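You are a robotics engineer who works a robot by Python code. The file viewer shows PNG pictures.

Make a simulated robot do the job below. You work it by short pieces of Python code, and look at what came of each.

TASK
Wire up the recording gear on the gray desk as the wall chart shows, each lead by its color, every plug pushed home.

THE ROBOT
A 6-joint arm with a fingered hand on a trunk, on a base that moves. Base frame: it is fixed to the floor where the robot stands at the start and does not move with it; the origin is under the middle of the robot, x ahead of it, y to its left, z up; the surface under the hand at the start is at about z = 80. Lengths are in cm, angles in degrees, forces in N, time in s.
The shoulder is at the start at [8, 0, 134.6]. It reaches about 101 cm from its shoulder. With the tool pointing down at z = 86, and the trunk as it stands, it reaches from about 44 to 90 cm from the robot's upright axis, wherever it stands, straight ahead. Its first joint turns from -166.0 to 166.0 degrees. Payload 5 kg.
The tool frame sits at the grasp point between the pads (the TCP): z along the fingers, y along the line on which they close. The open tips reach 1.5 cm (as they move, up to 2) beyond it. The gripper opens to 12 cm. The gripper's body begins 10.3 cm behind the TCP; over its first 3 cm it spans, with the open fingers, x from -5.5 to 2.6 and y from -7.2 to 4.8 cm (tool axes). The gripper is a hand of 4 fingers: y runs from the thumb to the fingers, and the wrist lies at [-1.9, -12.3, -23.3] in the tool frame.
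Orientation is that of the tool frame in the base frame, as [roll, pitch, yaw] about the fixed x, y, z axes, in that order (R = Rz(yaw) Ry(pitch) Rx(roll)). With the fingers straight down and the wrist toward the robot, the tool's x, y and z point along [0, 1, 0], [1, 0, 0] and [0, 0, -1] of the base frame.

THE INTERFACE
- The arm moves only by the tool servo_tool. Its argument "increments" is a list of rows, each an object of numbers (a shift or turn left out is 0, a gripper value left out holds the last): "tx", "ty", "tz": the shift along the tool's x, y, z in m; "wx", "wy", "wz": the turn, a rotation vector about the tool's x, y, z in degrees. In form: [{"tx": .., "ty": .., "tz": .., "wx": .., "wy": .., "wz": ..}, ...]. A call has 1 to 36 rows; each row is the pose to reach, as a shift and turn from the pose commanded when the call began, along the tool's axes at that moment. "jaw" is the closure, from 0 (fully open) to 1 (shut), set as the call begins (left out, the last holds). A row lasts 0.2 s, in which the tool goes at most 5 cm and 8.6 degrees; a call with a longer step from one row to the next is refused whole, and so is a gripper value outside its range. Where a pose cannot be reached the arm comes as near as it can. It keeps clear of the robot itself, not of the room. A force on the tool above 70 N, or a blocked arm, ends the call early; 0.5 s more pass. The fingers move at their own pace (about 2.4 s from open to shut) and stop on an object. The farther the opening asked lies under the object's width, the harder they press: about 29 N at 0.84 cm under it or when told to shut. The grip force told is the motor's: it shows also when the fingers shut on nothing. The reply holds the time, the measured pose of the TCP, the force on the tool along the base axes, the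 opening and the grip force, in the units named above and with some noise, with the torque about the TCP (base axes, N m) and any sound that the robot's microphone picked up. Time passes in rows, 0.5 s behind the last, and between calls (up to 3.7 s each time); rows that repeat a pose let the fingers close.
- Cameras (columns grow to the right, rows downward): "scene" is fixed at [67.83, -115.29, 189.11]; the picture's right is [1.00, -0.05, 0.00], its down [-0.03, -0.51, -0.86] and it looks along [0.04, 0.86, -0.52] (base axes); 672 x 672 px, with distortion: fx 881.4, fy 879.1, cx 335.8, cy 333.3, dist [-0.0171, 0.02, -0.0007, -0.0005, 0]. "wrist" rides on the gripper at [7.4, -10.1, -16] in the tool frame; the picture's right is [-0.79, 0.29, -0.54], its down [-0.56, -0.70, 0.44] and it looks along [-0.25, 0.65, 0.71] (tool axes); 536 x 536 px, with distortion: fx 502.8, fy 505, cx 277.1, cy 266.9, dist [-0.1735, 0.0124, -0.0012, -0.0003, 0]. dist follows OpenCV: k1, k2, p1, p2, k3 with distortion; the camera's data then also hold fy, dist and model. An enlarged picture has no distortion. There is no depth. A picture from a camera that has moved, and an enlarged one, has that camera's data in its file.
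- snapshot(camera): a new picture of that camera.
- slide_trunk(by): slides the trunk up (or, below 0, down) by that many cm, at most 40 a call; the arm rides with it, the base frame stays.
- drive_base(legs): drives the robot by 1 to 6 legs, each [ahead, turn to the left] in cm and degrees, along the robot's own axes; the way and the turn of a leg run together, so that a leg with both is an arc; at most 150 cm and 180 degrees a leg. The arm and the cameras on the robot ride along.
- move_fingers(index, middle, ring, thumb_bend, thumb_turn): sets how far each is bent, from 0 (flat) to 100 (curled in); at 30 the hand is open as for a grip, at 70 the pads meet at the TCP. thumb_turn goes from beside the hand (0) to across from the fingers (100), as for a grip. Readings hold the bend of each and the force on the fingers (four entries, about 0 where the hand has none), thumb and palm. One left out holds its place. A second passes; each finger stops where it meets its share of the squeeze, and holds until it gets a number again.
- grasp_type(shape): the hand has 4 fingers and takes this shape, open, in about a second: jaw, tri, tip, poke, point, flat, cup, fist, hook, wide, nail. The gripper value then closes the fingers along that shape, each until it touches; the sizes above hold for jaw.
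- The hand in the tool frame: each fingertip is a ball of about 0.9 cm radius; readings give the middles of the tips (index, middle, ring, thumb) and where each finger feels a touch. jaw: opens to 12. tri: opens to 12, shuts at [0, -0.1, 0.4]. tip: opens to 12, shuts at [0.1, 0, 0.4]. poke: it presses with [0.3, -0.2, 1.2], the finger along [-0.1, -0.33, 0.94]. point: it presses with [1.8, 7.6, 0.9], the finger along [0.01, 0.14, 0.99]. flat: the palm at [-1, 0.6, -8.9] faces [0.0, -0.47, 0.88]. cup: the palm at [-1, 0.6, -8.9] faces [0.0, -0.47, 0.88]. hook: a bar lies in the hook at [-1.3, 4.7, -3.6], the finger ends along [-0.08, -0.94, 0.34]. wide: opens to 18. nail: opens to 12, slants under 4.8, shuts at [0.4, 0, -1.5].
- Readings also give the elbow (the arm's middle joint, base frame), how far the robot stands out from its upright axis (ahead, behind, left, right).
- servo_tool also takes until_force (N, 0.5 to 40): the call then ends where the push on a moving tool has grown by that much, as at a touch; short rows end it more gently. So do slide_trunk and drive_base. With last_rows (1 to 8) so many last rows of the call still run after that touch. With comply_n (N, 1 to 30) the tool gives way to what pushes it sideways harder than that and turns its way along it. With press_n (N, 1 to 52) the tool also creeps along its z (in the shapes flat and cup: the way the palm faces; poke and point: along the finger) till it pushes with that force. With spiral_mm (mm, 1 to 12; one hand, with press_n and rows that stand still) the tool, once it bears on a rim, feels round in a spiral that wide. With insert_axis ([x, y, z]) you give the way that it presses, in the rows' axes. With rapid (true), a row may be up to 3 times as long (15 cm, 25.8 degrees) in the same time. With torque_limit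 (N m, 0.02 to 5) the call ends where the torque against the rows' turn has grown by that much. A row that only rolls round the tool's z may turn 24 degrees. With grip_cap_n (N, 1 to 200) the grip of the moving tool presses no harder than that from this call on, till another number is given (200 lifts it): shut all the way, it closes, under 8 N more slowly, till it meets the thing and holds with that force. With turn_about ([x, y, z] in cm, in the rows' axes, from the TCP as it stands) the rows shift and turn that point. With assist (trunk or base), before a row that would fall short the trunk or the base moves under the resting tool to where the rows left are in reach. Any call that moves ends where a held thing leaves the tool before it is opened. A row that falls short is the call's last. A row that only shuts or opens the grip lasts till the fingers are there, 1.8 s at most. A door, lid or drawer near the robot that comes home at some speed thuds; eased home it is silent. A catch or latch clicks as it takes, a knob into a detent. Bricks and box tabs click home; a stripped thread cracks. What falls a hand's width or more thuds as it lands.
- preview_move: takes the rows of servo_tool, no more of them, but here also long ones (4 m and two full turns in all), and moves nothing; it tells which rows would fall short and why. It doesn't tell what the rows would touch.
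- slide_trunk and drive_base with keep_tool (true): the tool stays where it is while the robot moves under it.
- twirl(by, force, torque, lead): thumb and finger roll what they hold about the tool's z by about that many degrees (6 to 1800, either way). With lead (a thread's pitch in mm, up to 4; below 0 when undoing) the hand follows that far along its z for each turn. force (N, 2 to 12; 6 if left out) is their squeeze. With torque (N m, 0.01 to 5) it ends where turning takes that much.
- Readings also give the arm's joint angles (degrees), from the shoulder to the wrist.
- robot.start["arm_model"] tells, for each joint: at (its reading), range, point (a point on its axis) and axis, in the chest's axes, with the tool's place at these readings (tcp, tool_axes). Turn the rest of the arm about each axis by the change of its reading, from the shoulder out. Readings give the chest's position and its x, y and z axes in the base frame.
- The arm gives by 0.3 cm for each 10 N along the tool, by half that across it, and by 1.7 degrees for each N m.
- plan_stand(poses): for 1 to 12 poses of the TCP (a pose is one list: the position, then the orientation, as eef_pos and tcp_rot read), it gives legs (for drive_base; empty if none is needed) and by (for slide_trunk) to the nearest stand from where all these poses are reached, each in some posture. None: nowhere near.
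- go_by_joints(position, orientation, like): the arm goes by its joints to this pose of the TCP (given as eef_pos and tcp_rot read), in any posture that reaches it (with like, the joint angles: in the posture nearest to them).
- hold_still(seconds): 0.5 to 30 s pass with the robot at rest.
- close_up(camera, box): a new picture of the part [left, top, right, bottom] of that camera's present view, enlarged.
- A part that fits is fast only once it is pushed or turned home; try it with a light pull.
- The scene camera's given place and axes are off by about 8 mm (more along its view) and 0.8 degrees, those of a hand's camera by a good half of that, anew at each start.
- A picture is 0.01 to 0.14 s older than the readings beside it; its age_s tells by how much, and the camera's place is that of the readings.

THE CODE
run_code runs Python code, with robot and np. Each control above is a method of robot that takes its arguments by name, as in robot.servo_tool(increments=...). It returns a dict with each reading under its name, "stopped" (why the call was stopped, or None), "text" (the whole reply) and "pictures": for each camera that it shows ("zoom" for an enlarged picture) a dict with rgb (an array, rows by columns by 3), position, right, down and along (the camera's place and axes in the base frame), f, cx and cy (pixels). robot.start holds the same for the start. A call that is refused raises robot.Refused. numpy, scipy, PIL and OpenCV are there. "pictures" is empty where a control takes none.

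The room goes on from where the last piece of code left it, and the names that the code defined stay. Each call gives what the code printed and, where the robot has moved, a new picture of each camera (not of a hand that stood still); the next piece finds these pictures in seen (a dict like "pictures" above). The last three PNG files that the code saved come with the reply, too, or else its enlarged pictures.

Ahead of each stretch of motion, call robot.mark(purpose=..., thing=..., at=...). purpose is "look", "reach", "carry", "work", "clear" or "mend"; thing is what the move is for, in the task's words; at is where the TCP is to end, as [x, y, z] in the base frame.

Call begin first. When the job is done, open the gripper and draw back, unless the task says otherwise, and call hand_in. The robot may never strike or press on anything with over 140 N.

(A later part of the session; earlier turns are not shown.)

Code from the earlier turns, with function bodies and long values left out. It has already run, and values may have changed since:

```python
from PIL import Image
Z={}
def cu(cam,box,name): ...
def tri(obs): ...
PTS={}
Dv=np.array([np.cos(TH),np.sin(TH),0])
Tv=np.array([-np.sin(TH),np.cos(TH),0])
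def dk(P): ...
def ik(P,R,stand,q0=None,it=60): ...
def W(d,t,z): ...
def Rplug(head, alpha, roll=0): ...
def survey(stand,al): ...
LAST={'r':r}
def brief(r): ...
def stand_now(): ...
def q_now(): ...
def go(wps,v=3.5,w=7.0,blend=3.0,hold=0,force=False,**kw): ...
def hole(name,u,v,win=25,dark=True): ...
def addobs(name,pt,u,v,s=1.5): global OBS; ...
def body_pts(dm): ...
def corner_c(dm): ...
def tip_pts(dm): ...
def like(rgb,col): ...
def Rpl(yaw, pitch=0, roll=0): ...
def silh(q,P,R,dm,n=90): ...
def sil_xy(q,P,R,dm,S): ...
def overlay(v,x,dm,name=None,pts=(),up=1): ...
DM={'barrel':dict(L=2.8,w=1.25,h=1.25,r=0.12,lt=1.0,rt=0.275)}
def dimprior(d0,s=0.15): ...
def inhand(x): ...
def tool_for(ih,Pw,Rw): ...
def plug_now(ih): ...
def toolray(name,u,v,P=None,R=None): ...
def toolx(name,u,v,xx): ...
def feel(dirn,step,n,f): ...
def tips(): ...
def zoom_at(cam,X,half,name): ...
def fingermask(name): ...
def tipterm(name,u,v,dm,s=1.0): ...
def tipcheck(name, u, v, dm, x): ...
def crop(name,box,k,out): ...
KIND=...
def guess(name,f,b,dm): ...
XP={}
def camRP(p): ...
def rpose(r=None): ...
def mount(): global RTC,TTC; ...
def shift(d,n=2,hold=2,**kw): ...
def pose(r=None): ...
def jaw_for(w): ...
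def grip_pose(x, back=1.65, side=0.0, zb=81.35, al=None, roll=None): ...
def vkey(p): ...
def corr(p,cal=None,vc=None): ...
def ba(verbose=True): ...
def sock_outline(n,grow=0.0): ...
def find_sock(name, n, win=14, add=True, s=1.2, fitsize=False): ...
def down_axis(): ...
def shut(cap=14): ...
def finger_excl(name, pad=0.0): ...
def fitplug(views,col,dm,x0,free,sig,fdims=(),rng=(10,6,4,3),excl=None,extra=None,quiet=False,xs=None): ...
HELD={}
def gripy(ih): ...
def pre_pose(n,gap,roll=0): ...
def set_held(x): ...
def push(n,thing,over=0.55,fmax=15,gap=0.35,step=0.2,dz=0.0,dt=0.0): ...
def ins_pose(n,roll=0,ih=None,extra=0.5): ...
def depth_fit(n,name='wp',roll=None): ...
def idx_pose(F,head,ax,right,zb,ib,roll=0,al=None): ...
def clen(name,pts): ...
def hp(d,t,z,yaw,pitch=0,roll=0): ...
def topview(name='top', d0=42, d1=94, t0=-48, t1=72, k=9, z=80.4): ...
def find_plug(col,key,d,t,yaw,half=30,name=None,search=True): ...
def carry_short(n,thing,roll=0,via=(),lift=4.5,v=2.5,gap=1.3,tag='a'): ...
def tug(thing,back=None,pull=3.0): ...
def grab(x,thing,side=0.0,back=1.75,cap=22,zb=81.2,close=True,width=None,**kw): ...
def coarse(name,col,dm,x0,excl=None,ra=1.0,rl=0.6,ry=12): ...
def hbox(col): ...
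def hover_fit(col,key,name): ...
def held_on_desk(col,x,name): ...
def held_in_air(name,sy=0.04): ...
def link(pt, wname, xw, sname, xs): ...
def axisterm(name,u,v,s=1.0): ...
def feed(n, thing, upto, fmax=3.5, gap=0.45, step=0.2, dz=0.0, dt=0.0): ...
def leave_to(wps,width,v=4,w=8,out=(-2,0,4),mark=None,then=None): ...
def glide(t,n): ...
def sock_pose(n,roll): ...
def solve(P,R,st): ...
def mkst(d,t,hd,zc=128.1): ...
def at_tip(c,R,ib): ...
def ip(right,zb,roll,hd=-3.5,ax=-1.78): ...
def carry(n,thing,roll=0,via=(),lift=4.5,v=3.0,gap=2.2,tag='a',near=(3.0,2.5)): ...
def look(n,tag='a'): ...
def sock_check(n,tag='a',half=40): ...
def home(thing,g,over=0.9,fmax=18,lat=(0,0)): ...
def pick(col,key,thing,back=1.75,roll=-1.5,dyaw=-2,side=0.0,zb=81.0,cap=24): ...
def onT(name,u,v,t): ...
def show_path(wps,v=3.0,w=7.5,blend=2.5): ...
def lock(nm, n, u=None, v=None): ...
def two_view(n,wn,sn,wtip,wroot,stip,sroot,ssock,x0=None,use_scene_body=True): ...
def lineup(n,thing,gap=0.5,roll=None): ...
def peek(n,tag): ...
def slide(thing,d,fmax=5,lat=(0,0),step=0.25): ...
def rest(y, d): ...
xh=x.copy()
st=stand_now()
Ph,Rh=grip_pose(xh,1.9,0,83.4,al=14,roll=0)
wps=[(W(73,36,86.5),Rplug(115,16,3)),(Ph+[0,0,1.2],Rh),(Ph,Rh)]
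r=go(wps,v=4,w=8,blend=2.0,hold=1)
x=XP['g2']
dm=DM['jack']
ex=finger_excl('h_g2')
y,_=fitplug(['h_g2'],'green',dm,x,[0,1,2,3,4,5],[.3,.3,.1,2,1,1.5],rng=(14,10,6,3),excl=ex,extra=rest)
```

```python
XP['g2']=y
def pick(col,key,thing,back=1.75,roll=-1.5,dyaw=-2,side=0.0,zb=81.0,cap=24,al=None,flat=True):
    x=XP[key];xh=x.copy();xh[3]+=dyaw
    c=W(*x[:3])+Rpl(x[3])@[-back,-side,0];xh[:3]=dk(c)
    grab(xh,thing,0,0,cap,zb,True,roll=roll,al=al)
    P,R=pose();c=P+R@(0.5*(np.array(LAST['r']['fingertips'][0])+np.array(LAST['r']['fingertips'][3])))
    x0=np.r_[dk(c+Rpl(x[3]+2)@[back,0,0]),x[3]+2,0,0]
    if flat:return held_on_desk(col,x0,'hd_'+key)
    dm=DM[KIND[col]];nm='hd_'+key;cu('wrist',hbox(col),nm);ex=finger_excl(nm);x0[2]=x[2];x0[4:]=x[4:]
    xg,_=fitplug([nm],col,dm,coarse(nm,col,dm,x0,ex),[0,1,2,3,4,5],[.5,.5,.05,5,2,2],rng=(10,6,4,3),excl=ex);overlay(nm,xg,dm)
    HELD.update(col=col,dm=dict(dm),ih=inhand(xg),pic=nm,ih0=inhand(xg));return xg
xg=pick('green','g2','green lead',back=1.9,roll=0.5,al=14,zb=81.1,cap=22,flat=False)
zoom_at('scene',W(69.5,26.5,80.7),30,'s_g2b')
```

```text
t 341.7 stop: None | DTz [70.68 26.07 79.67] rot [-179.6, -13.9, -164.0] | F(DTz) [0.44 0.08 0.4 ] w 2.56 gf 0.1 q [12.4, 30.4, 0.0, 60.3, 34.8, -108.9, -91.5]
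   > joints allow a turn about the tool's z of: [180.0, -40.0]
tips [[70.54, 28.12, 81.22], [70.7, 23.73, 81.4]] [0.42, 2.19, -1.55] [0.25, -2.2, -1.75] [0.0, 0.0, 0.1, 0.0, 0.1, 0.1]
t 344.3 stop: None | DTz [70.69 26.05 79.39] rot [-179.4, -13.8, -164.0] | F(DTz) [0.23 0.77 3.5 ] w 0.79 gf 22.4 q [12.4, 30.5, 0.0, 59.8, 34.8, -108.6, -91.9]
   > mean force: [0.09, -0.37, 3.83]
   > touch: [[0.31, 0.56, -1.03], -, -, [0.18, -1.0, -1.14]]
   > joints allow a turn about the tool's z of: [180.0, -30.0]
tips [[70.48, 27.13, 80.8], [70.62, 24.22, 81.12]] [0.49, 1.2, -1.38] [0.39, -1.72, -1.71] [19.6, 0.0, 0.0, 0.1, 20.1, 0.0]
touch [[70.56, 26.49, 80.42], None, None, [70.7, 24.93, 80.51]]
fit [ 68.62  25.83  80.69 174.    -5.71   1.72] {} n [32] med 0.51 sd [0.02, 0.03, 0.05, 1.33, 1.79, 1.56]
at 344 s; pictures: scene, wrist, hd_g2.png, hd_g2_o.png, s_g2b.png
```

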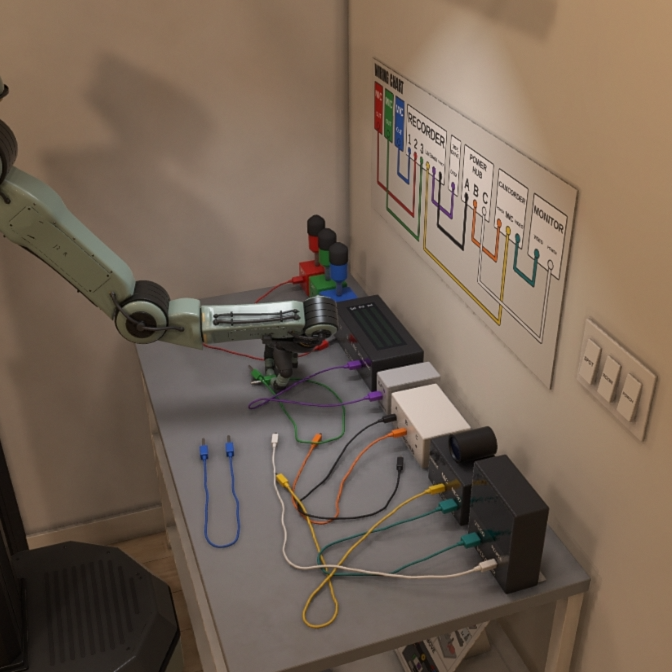

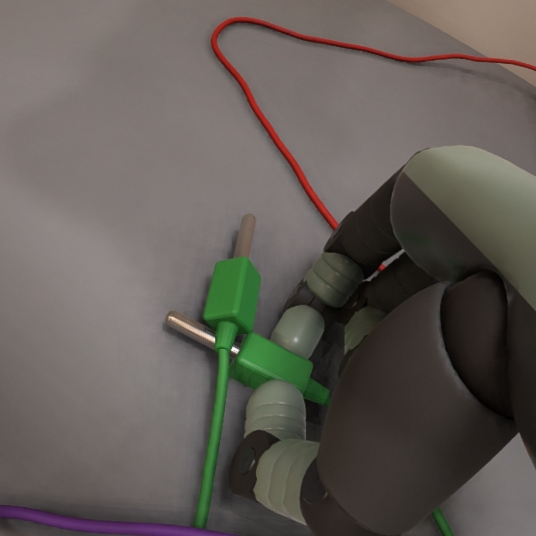

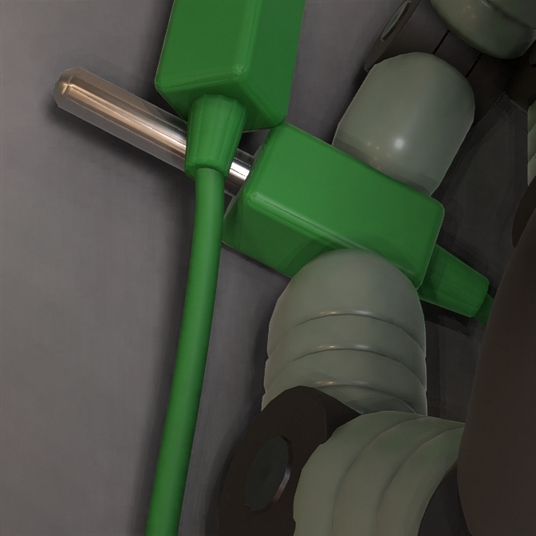

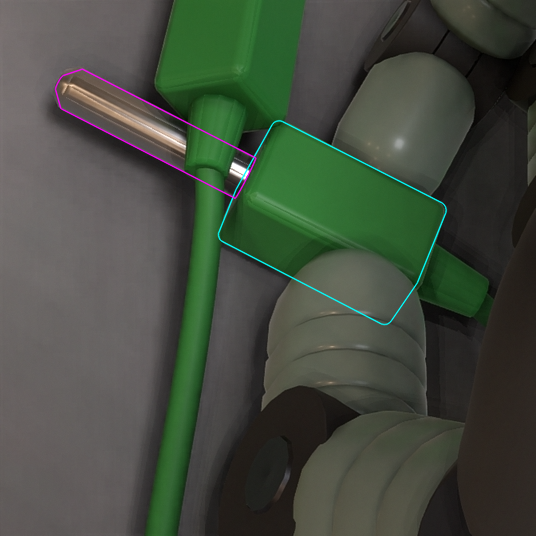

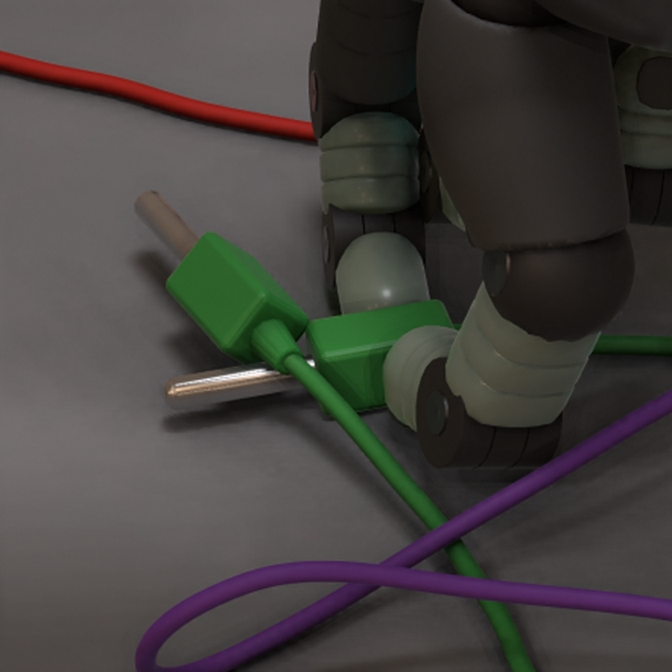

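```python
x=plug_now(HELD['ih']);P0,R0=pose()
Pt,Rt=pre_pose('MG',1.6,20)
wps=[(P0+3.6*Dv+0.8*Tv+[0,0,0.5],R0),hp(74.5,31,83.6,150,-3,2),hp(73.5,42,85.3,85,0,6),hp(77.5,52,85.3,25,0,16),(Pt-1.5*Dv+[0,0,0.7],Rt),(Pt,Rt)]
show_path(wps+[ins_pose('MG',20,extra=0.9)],v=2.5,w=8,blend=1.2)
```

```text
[71.2 26.1 79.4] [  12.   32.   58.   35. -108.  -92.] 0.02 wr [ 78.5  13.9 101.7] cam [67.8 16.1 96.8] el [ 45.  21. 106.]
[74.6 27.3 80.2] [  11.   36.   50.   36. -103.  -89.] 0.0 wr [ 81.2  14.6 102.4] cam [70.5 17.6 97.6] el [ 48.  21. 108.]
[75.9 29.6 81.7] [ 10.  32.  60.  39. -99. -72.] 0.02 wr [ 79.5  15.3 103.7] cam [69.9 21.1 99.2] el [ 46.  22. 106.]
[75.8 31.9 82.4] [  9.  26.  71.  40. -94. -55.] 0.0 wr [ 76.   17.1 104.3] cam [ 68.2  25.2 100. ] el [ 42.  23. 104.]
[75.2 34.3 82.8] [  7.  19.  83.  37. -87. -38.] 0.0 wr [ 71.9  19.8 104.6] cam [ 66.4  29.7 100.6] el [ 38.  25. 101.]
[74.5 36.6 83.2] [  4.  13.  93.  30. -81. -19.] 0.0 wr [ 67.9  23.4 105.1] cam [ 65.3  34.5 101.1] el [ 34.  26. 100.]
[73.9 39.  83.6] [ -2.   8. 100.  20. -75.   1.] 0.0 wr [ 64.4  27.8 105.6] cam [ 64.7  39.2 101.7] el [31. 27. 99.]
[73.8 41.6 83.8] [ -9.   6. 103.   8. -73.  23.] 0.0 wr [ 62.4  32.9 105.9] cam [ 65.6  43.9 102.2] el [29. 28. 99.]
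[74.4 44.4 83.8] [-17.   7. 102.  -5. -74.  47.] 0.0 wr [ 61.8  38.4 106.2] cam [ 67.7  48.3 102.6] el [30. 29. 99.]
[75.  47.3 83.8] [-24.  10.  99. -15. -79.  68.] 0.0 wr [ 62.   44.1 106.6] cam [ 70.2  52.1 102.9] el [31. 31. 99.]
[75.6 50.1 83.8] [-30.  14.  94. -22. -86.  88.] 0.0 wr [ 63.   49.7 107. ] cam [ 72.9  55.5 103.2] el [ 34.  34. 100.]
[77.8 52.7 83.3] [-33.  22.  83. -25. -90. 107.] 0.0 wr [ 66.   54.7 106.9] cam [ 77.   57.8 103. ] el [ 37.  37. 102.]
[81.3 54.9 82.6] [-34.  31.  66. -26. -91. 125.] 0.0 wr [ 70.5  58.9 106.4] cam [ 81.9  59.2 102.4] el [ 42.  40. 106.]
[85.9 55.1 81.9] [-32.  39.  51. -26. -83. 127.] 0.02 wr [ 75.1  59.2 105.7] cam [ 86.6  59.3 101.8] el [ 46.  42. 109.]
[88.4 55.1 81.9] [-31.  44.  41. -26. -79. 128.] 0.01 wr [ 77.7  59.2 105.7] cam [ 89.1  59.3 101.8] el [ 49.  42. 112.]
[88.4 55.1 81.9] [-31.  44.  41. -26. -79. 128.] 0.01 wr [ 77.7  59.2 105.7] cam [ 89.1  59.3 101.8] el [ 49.  42. 112.]
29
at 344 s; pictures: none, as the robot has not moved
```

```python
robot.mark(purpose='carry',thing='green lead, green microphone OUT',at=[float(a) for a in Pt])
r=go(wps,v=2.5,w=8,blend=1.2,hold=1);tips()
def peek(n,tag,half=22,back=1.5):
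    wn,sn='air_'+n+tag,'sc_'+n+tag
    cu('wrist',[105,255,345,495] if KIND[HELD['col']]=='jack' else [150,275,350,475],wn);zoom_at('scene',PTS[n]-back*Dv,half,sn)
    x0=plug_now(HELD['ih']);print('rigid',x0);overlay(wn,x0,HELD['dm'],pts=[PTS[n]]);overlay(sn,x0,HELD['dm'],pts=[PTS[n]])
    a=np.hstack([Z[wn]['rgb'],np.array(Image.open(wn+'_o.png'))]);Image.fromarray(a).save(wn+'_o.png')
    a=np.hstack([Z[sn]['rgb'],np.array(Image.open(sn+'_o.png'))]);Image.fromarray(a).save(sn+'_o.png')
    return wn,sn
wn,sn=peek('MG','a',24,2.5)
```

```text
t 350.2 stop: None | DTz [82.95 55.21 81.6 ] rot [-161.0, -19.6, 15.7] | F(DTz) [-0.39 -0.61 -0.4 ] w 0.7 gf 22.3 q [-33.2, 34.4, 0.0, 59.4, -25.9, -87.9, 126.3]
   > touch: [[0.57, 0.54, -1.27], -, -, [0.45, -0.91, -1.48]]
   > joints allow a turn about the tool's z of: [60.0, -100.0]
tips [[83.35, 53.61, 82.72], [82.36, 56.04, 83.61]] [0.82, 1.07, -1.37] [0.14, -1.6, -1.71] [19.6, 0.1, 0.1, 0.0, 19.5, 0.1]
touch [[83.1, 54.15, 82.7], None, None, [82.78, 55.46, 83.29]]
rigid [84.77 54.89 83.07 -0.04 -0.53 19.66]
at 350 s; pictures: scene, wrist, sc_MGa.png, air_MGa_o.png, sc_MGa_o.png
```

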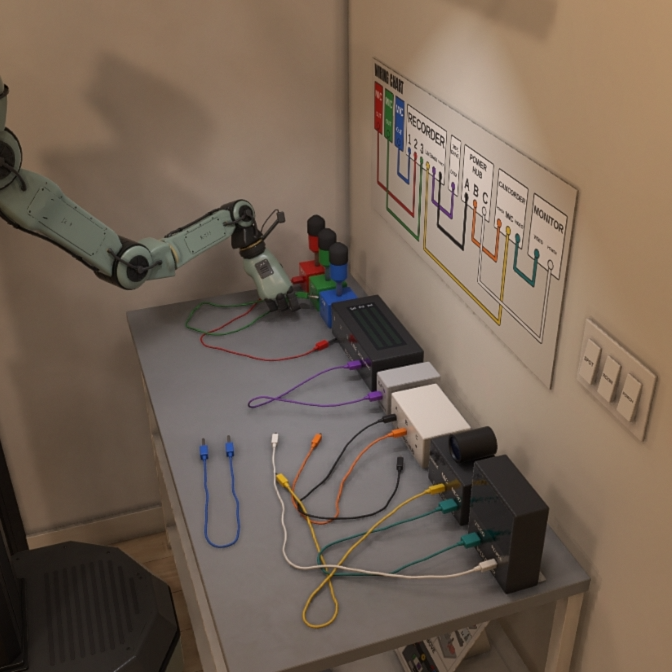

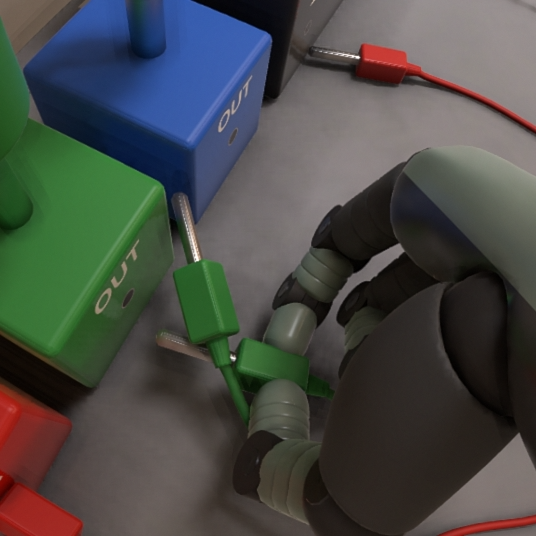

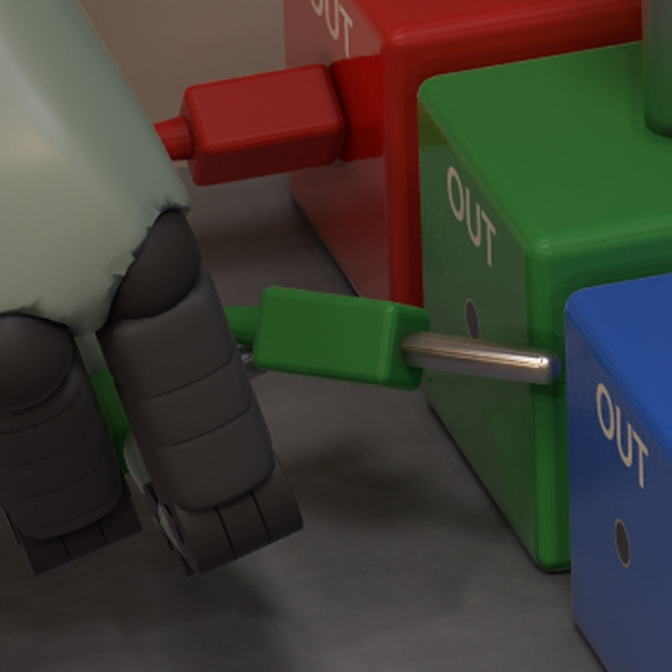

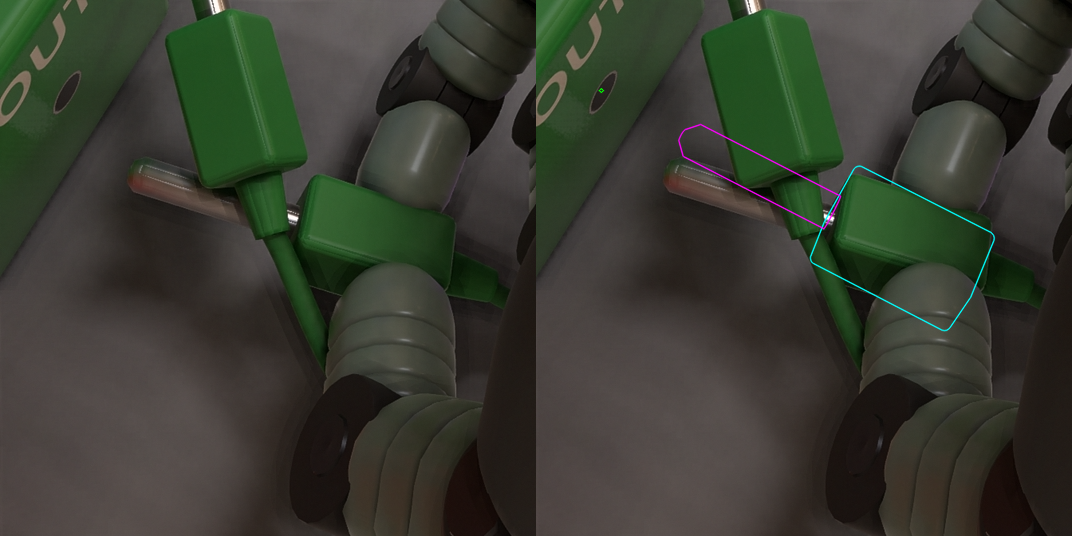

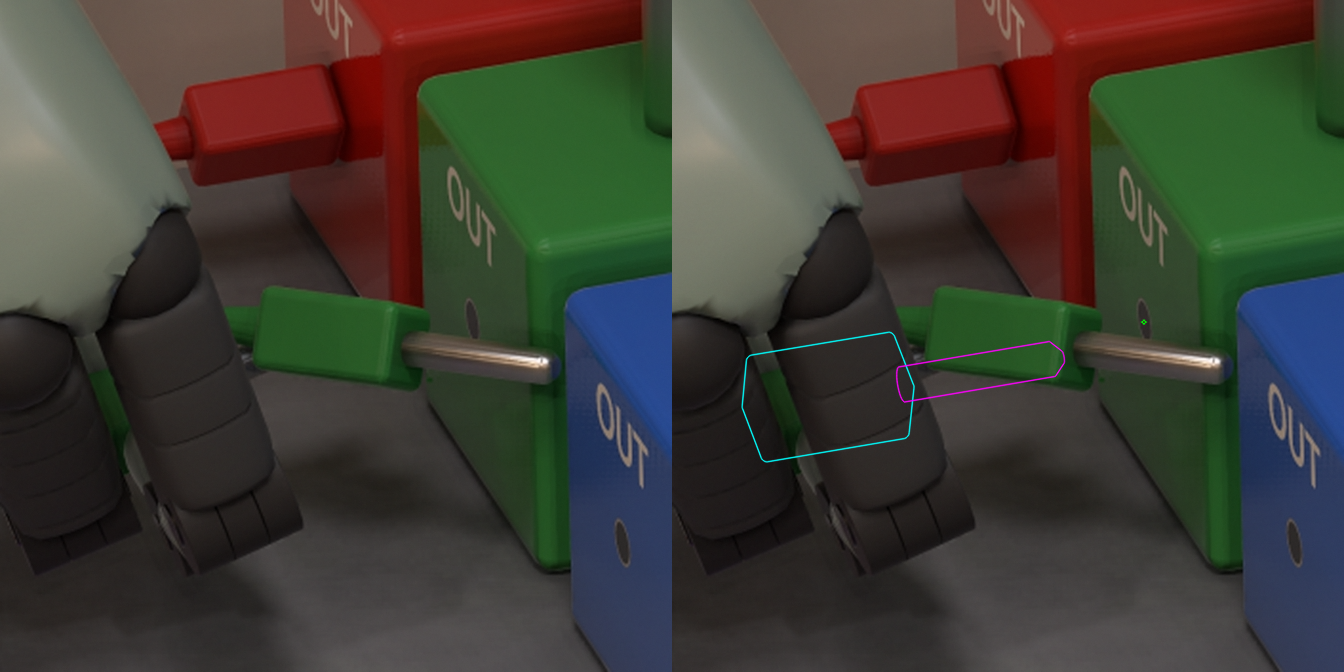

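```python
cu('wrist',[100,170,340,410],'w_g1');zoom_at('scene',PTS['MG']-2.5*Dv,24,'s_g1')
qw,qs=corr(LAST['wpic']),corr(Z['sc_MGa'])
tip,e=tri([(qw,181,203),(qs,540,367)]);root,e2=tri([(qw,196,265),(qs,408,347)]);print(dk(tip),e,dk(root),e2)
d=dk(tip)-dk(root);print('g1 heading',np.degrees(np.arctan2(d[1],d[0])),'pitch',np.degrees(np.arcsin(d[2]/np.linalg.norm(d))))
xg=held_in_air('air_MGx',sy=0.1)
topview(k=13,d0=46,d1=92,t0=15,t1=72)
```

```text
[89.27 50.96 84.55] [0.07, 0.07] [87.5  52.85 84.35] [0.0, 0.0]
g1 heading -46.7257624857083 pitch 4.342560207096547
fit [84.68 55.06 83.09  8.54 -1.03 19.76] {} n [30] med 0.52 sd [0.02, 0.02, 0.09, 0.63, 1.42, 1.31]
expected [84.77 54.89 83.07 -0.04 -0.53 19.66]
at 350 s; pictures: air_MGx.png, air_MGx_o.png, top.png
```

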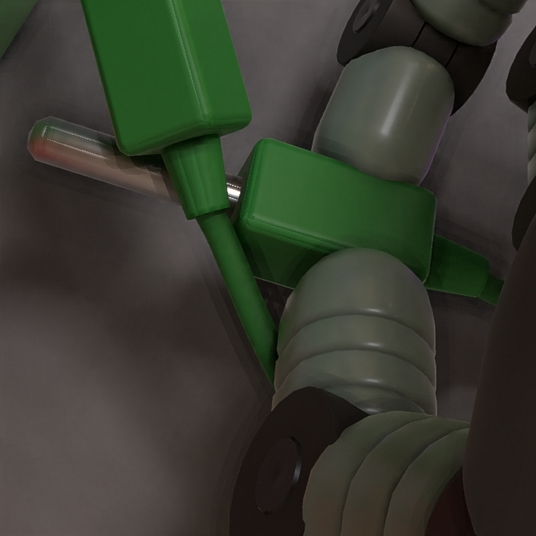

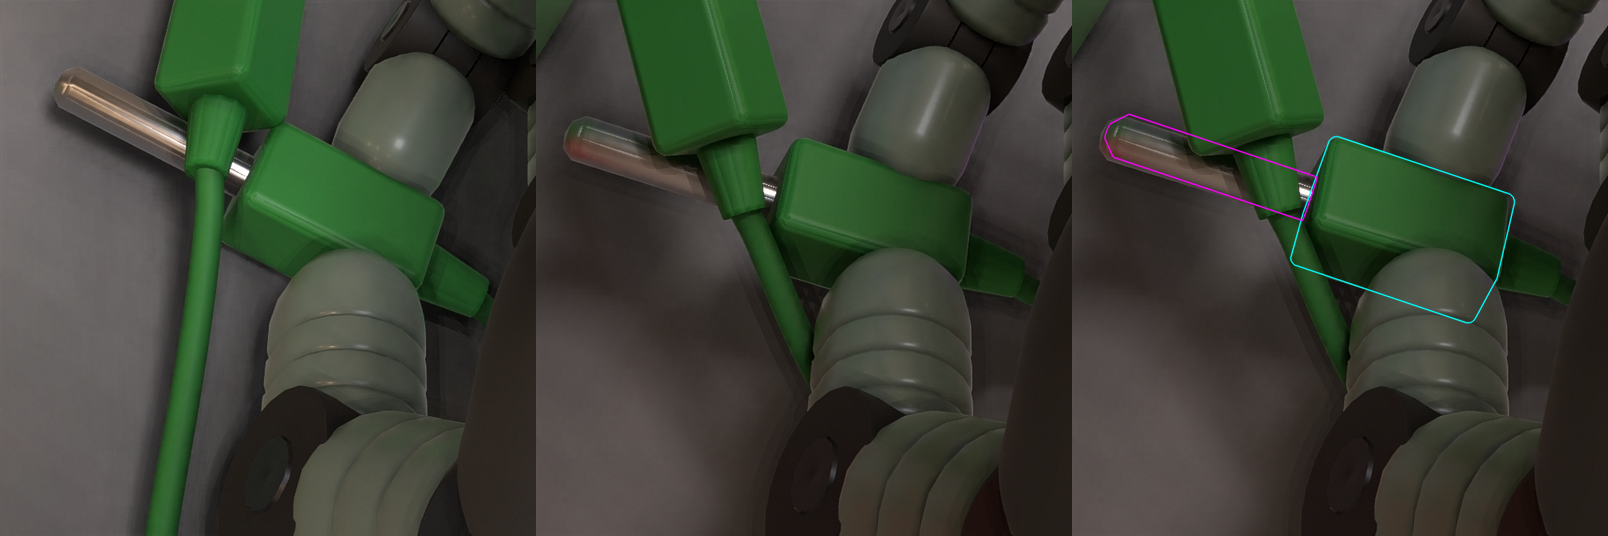

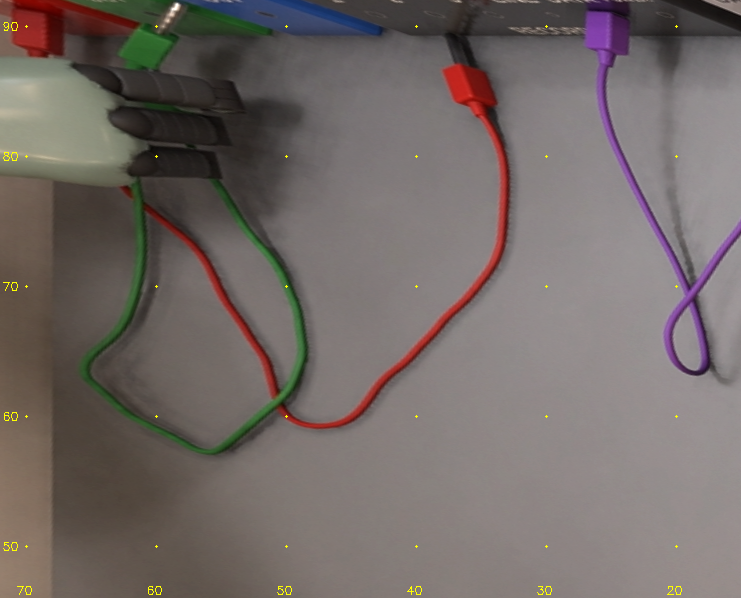

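```python
P0,R0=pose()
A=hp(75.4,46.1,82.7,50,-35,32)
wps=[(P0-4*Dv+[0,0,0.6],R0),hp(77,49,83.6,35,-15,26),A]
show_path(wps,v=1.5,w=6,blend=1.5)
robot.mark(purpose='mend',thing='green lead, second plug off the pin',at=[float(a) for a in A[0]])
r=go(wps,v=1.5,w=6,blend=1.5,hold=1,until_force=6);tips()
zoom_at('scene',W(77,46,81),40,'s_g')
```

```text
[82.5 55.1 81.6] [-33.  34.  60. -26. -88. 126.] 0.0 wr [ 72.   59.3 105.5] cam [ 83.4  59.4 101.4] el [ 43.  41. 107.]
[80. 55. 82.] [-35.  30.  67. -26. -92. 126.] 0.0 wr [ 69.5  59.3 105.9] cam [ 80.8  59.4 101.8] el [ 41.  40. 105.]
[78.  53.4 82.2] [-33.  26.  75. -23. -95. 116.] 0.0 wr [ 68.7  56.5 106.8] cam [ 79.7  57.8 102. ] el [ 40.  38. 104.]
[76.5 50.8 82.4] [-29.  24.  80. -19. -98. 101.] 0.01 wr [ 69.4  52.4 107.8] cam [ 79.4  55.5 101.9] el [ 39.  36. 103.]
[75.2 48.3 82.5] [ -25.   24.   82.  -15. -101.   88.] 0.0 wr [ 70.4  48.9 108.5] cam [ 79.2  53.6 101.7] el [ 40.  35. 103.]
[74.3 46.5 82.5] [ -24.   28.   75.  -16. -107.   78.] 0.01 wr [ 73.6  48.9 108.8] cam [ 80.6  53.8 100.4] el [ 42.  36. 105.]
[73.6 45.  82.5] [ -23.   32.   67.  -18. -110.   71.] 0.0 wr [ 76.3  49.4 108.4] cam [81.6 54.2 98.7] el [ 45.  36. 106.]
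[73.5 44.8 82.5] [ -23.   33.   66.  -18. -111.   69.] 0.01 wr [ 76.6  49.5 108.3] cam [81.7 54.3 98.4] el [ 45.  37. 107.]
14
t 357.0 stop: None | DTz [73.43 44.88 82.63] rot [-156.4, 15.6, 53.1] | F(DTz) [0.  0.  0.1] w 0.69 gf 21.9 q [-23.1, 32.8, 0.0, 67.0, -18.0, -110.9, 69.3]
   > touch: [[0.63, 0.52, -1.39], -, -, [0.37, -0.88, -1.52]]
   > joints allow a turn about the tool's z of: [40.0, -150.0]
tips [[75.15, 44.27, 83.21], [73.55, 45.97, 84.72]] [0.82, 1.07, -1.37] [0.14, -1.6, -1.71] [19.6, 0.1, 0.1, 0.0, 19.6, 0.1]
touch [[74.76, 44.6, 83.49], None, None, [73.98, 45.56, 84.21]]
at 357 s; pictures: scene, wrist, s_g.png
```

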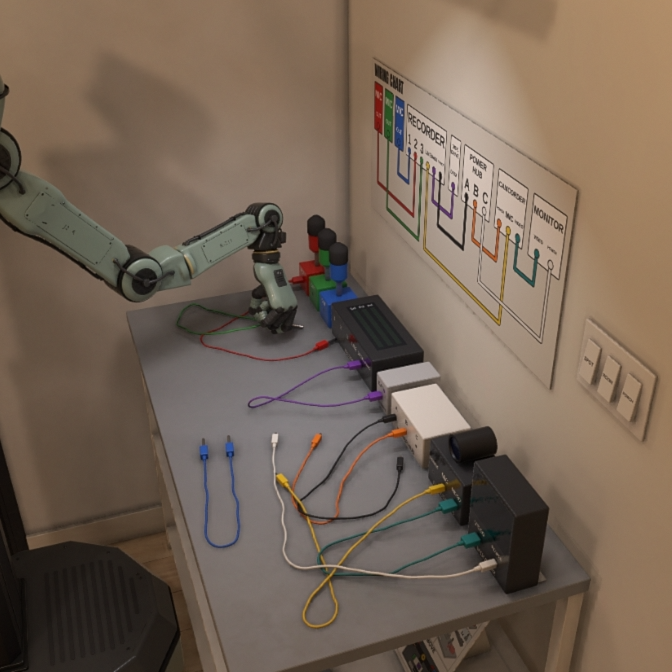

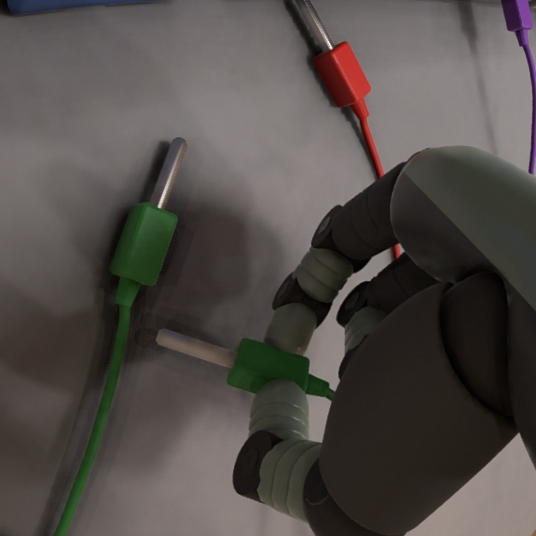

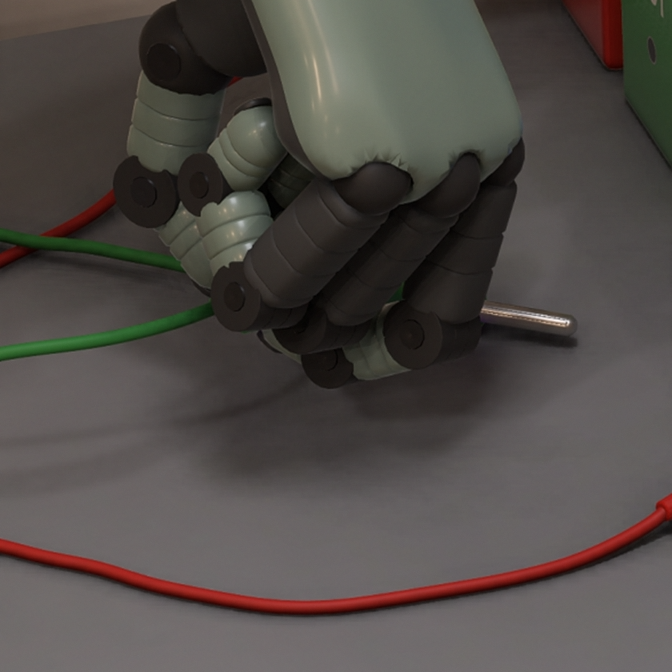

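```python
P0,R0=pose();Pt,Rt=pre_pose('MG',1.2,20)
wps=[(P0-1.5*Rpl(50)[:,0]+[0,0,2.5],R0),hp(77,51,87,25,-8,24),(Pt-1.8*Dv+[0,0,1.2],Rt),(Pt,Rt)]
robot.mark(purpose='carry',thing='green lead, green microphone OUT',at=[float(a) for a in Pt])
r=go(wps,v=2.0,w=7,blend=1.5,hold=1);tips()
wn,sn=peek('MG','b',24,2.0)
```

```text
t 360.2 stop: None | DTz [83.54 55.07 81.79] rot [-160.8, -20.4, 6.7] | F(DTz) [ 0.04 -0.22 -0.6 ] w 0.69 gf 21.5 q [-33.9, 37.9, 0.0, 53.3, -26.7, -89.1, 136.3]
   > touch: [[0.54, 0.5, -1.28], -, -, [0.4, -0.9, -1.36]]
   > joints allow a turn about the tool's z of: [50.0, -110.0]
tips [[83.69, 53.63, 82.89], [83.07, 56.18, 83.78]] [0.82, 1.07, -1.37] [0.14, -1.6, -1.71] [19.7, 0.1, 0.0, 0.0, 19.6, 0.0]
touch [[83.5, 54.24, 82.89], None, None, [83.41, 55.57, 83.35]]
rigid [85.22 54.86 83.3  -0.32 -0.23 19.93]
at 360 s; pictures: scene, wrist, sc_MGb.png, air_MGb_o.png, sc_MGb_o.png
```

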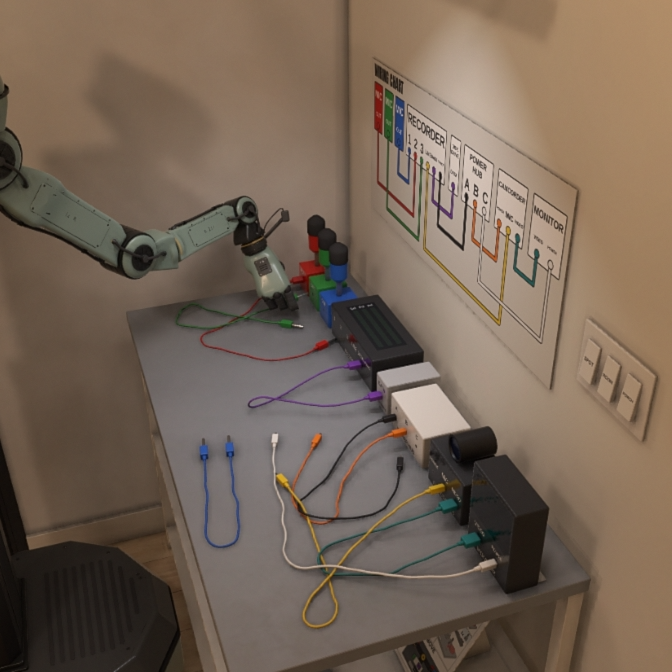

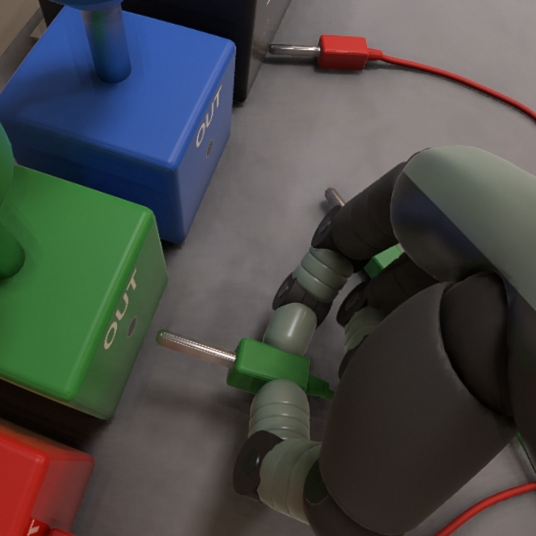

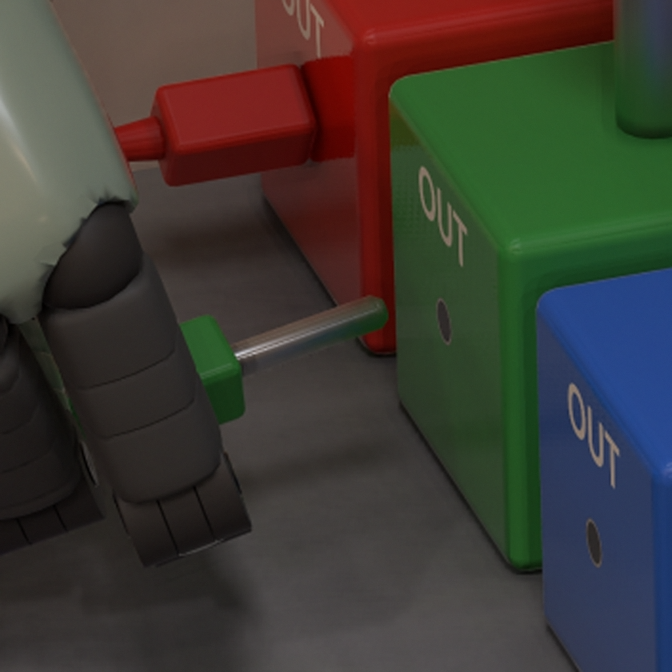

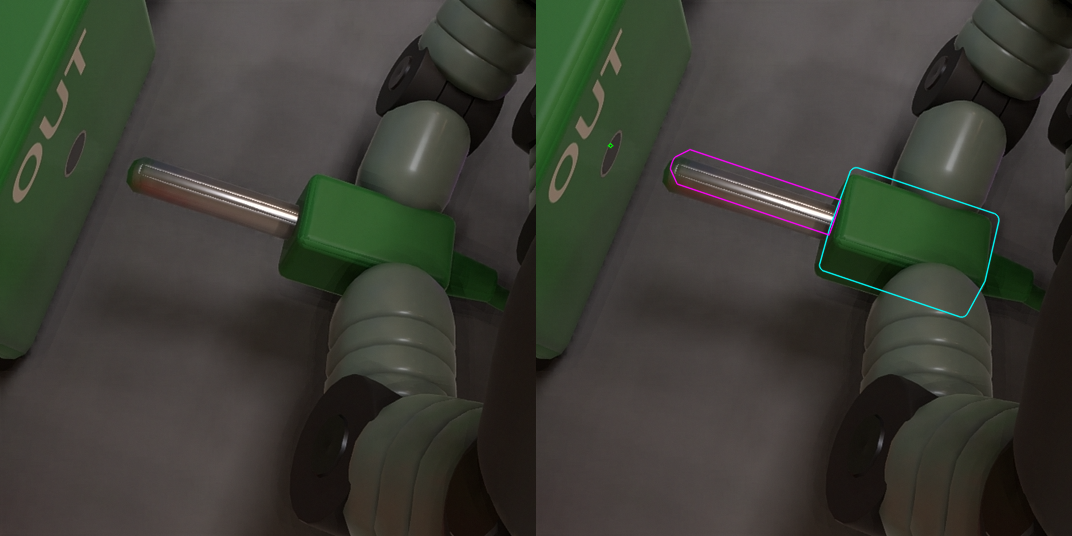

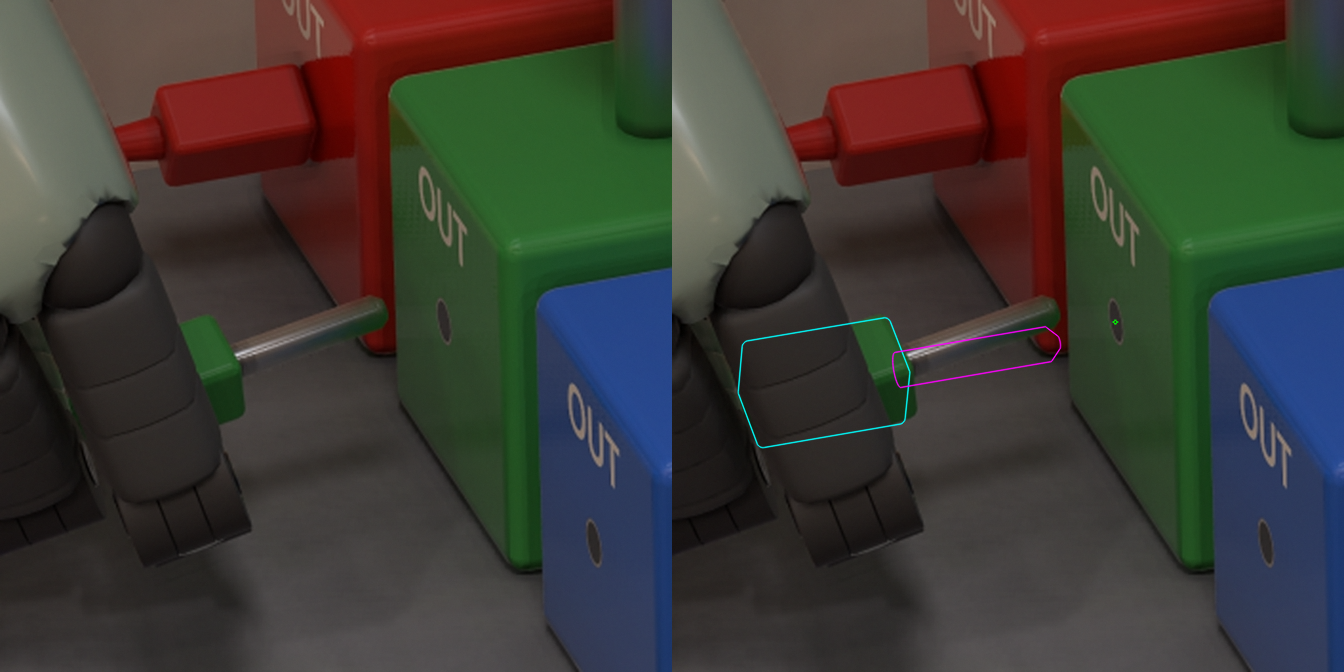

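```python
addobs(wn,'MG',75.5,154,1.0);lock(wn,'MG',75.5,154)
HELD['ih']=inhand(plug_now(HELD['ih'])+[0,0,0,3,8,0])
xg=two_view('MG',wn,sn,(145,177),(290,221),(371,314.5),(240,360),(444.5,321.5))
def cam_clear(P,R):
    # distance of the wrist camera's housing and strut from the microphones
    al=R@np.array([-0.25,0.65,0.71]);C=P+R@np.array([7.4,-10.1,-16]);pts=[(C-al*s,1.15) for s in(0.9,1.8,2.8)]+[(C-al*1.2+(P+R@np.array([1.0,-8.5,-16.5])-C+al*1.2)*s,0.45) for s in(0.2,0.4,0.6)]
    best=99
    for n in('MR','MG','MB'):
        t=dk(PTS[n])[1]
        for p,rad in pts:
            p=dk(p);z=np.clip(p[2],92,98.5);best=min(best,np.linalg.norm(p-[93.4,t,z])-2.45-rad)
    return round(best,2),dk(C).round(1)
for roll in(10,15,20,25,30):
    P,R=ins_pose('MG',roll,extra=0.5);q,e,ps=ik(P,R,stand_now(),q_now());print(roll,cam_clear(P,R),q.round(0),round(e,2),dk(ps[4]).round(1))
```

```text
lock [ 0.07 -0.13  0.04] resid [-0. -0.]
scene offset [ 1.63 -0.04]
fit [85.33 54.86 83.41  2.65  8.72 20.47] {} n [36] med 0.25 sd [0.01, 0.01, 0.02, 0.33, 0.59, 1.77]
resid [ 0.3 -0.2 -0.5  0.3 -0.1  0.   1.7] tip [88.29 55.   83.86] socket [89.32 54.92 83.45]
10 (np.float64(-0.76), array([ 92.2,  62.5, 100.4])) [-33.  54.  23. -30. -87. 140.] 3.02 [ 78.7  63.5 106.8]
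15 (np.float64(0.35), array([ 92.2,  61. , 101. ])) [-32.  54.  23. -26. -85. 139.] 2.05 [ 79.7  62.3 107.1]
20 (np.float64(1.71), array([ 92.2,  59.5, 101.4])) [-31.  55.  23. -23. -83. 138.] 1.14 [ 80.6  61.  107.4]
25 (np.float64(1.73), array([ 92.2,  57.9, 101.8])) [-29.  60.  12. -19. -75. 138.] 0.15 [ 81.5  59.5 107.5]
30 (np.float64(1.1), array([ 92.2,  56.3, 101.9])) [-28.  52.  29. -14. -81. 134.] 0.0 [ 81.7  57.5 107.8]
at 360 s; pictures: air_MGb_o.png, sc_MGb_o.png
```

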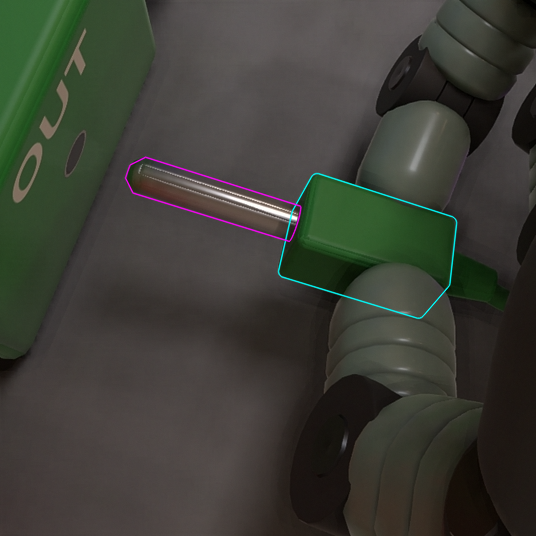

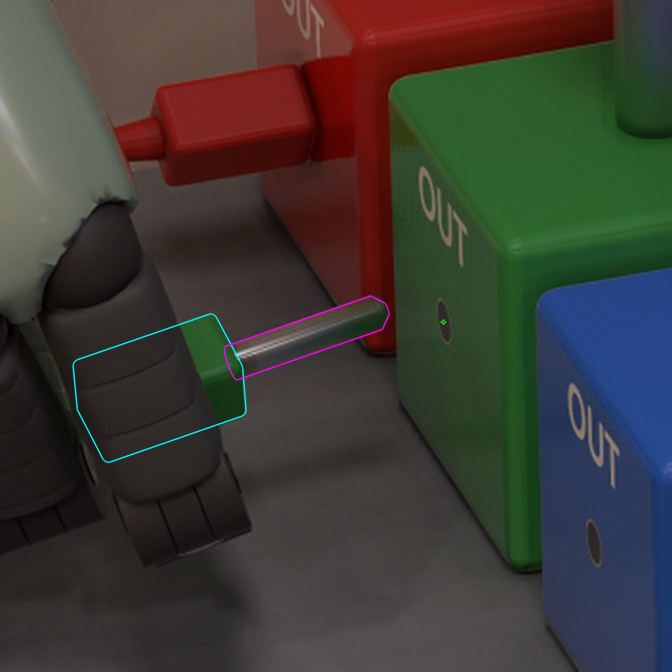

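```python
robot.mark(purpose='carry',thing='green lead, green microphone OUT',at=[float(a) for a in pre_pose('MG',0.5,23)[0]])
ih=HELD['ih']
r=brief(robot.slide_trunk(by=-8.5,keep_tool=True))
P,R=ins_pose('MG',23,extra=1.0);q,e,ps=ik(P,R,stand_now(),q_now());print(cam_clear(P,R),q.round(0),round(e,2))
lineup('MG','green lead, green microphone OUT',0.5,23)
wn,sn=peek('MG','c')
```

```text
t 362.0 stop: None | DTz [83.51 55.04 81.8 ] rot [-160.8, -20.4, 6.8] | F(DTz) [-0.02 -0.41 -0.2 ] w 0.69 gf 22.3 q [-33.9, 38.1, 0.0, 66.3, -27.2, -101.0, 130.2]
   > touch: [[0.59, 0.52, -1.28], -, -, [0.39, -0.9, -1.42]]
(np.float64(2.0), array([ 92.7,  58.5, 101.6])) [-30.  54.  39. -20. -96. 132.] 0.02
t 363.5 stop: None | DTz [83.79 55.38 82.16] rot [-159.9, -11.5, 4.3] | F(DTz) [-0.75 -0.4   0.1 ] w 0.69 gf 22.2 q [-31.6, 44.4, 0.0, 57.6, -20.7, -104.6, 130.1]
   > touch: [[0.59, 0.47, -1.39], -, -, [0.44, -0.93, -1.39]]
   > joints allow a turn about the tool's z of: [50.0, -260.0]
tips [[84.13, 53.86, 83.2], [83.76, 56.39, 84.27]] [0.82, 1.07, -1.37] [0.14, -1.6, -1.71] [19.7, 0.0, 0.0, 0.1, 19.6, 0.1]
touch [[83.99, 54.46, 83.37], None, None, [84.04, 55.8, 83.81]]
rigid [85.87 55.01 83.51  0.2   0.24 23.21]
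at 364 s; pictures: scene, wrist, sc_MGc.png, air_MGc_o.png, sc_MGc_o.png
```

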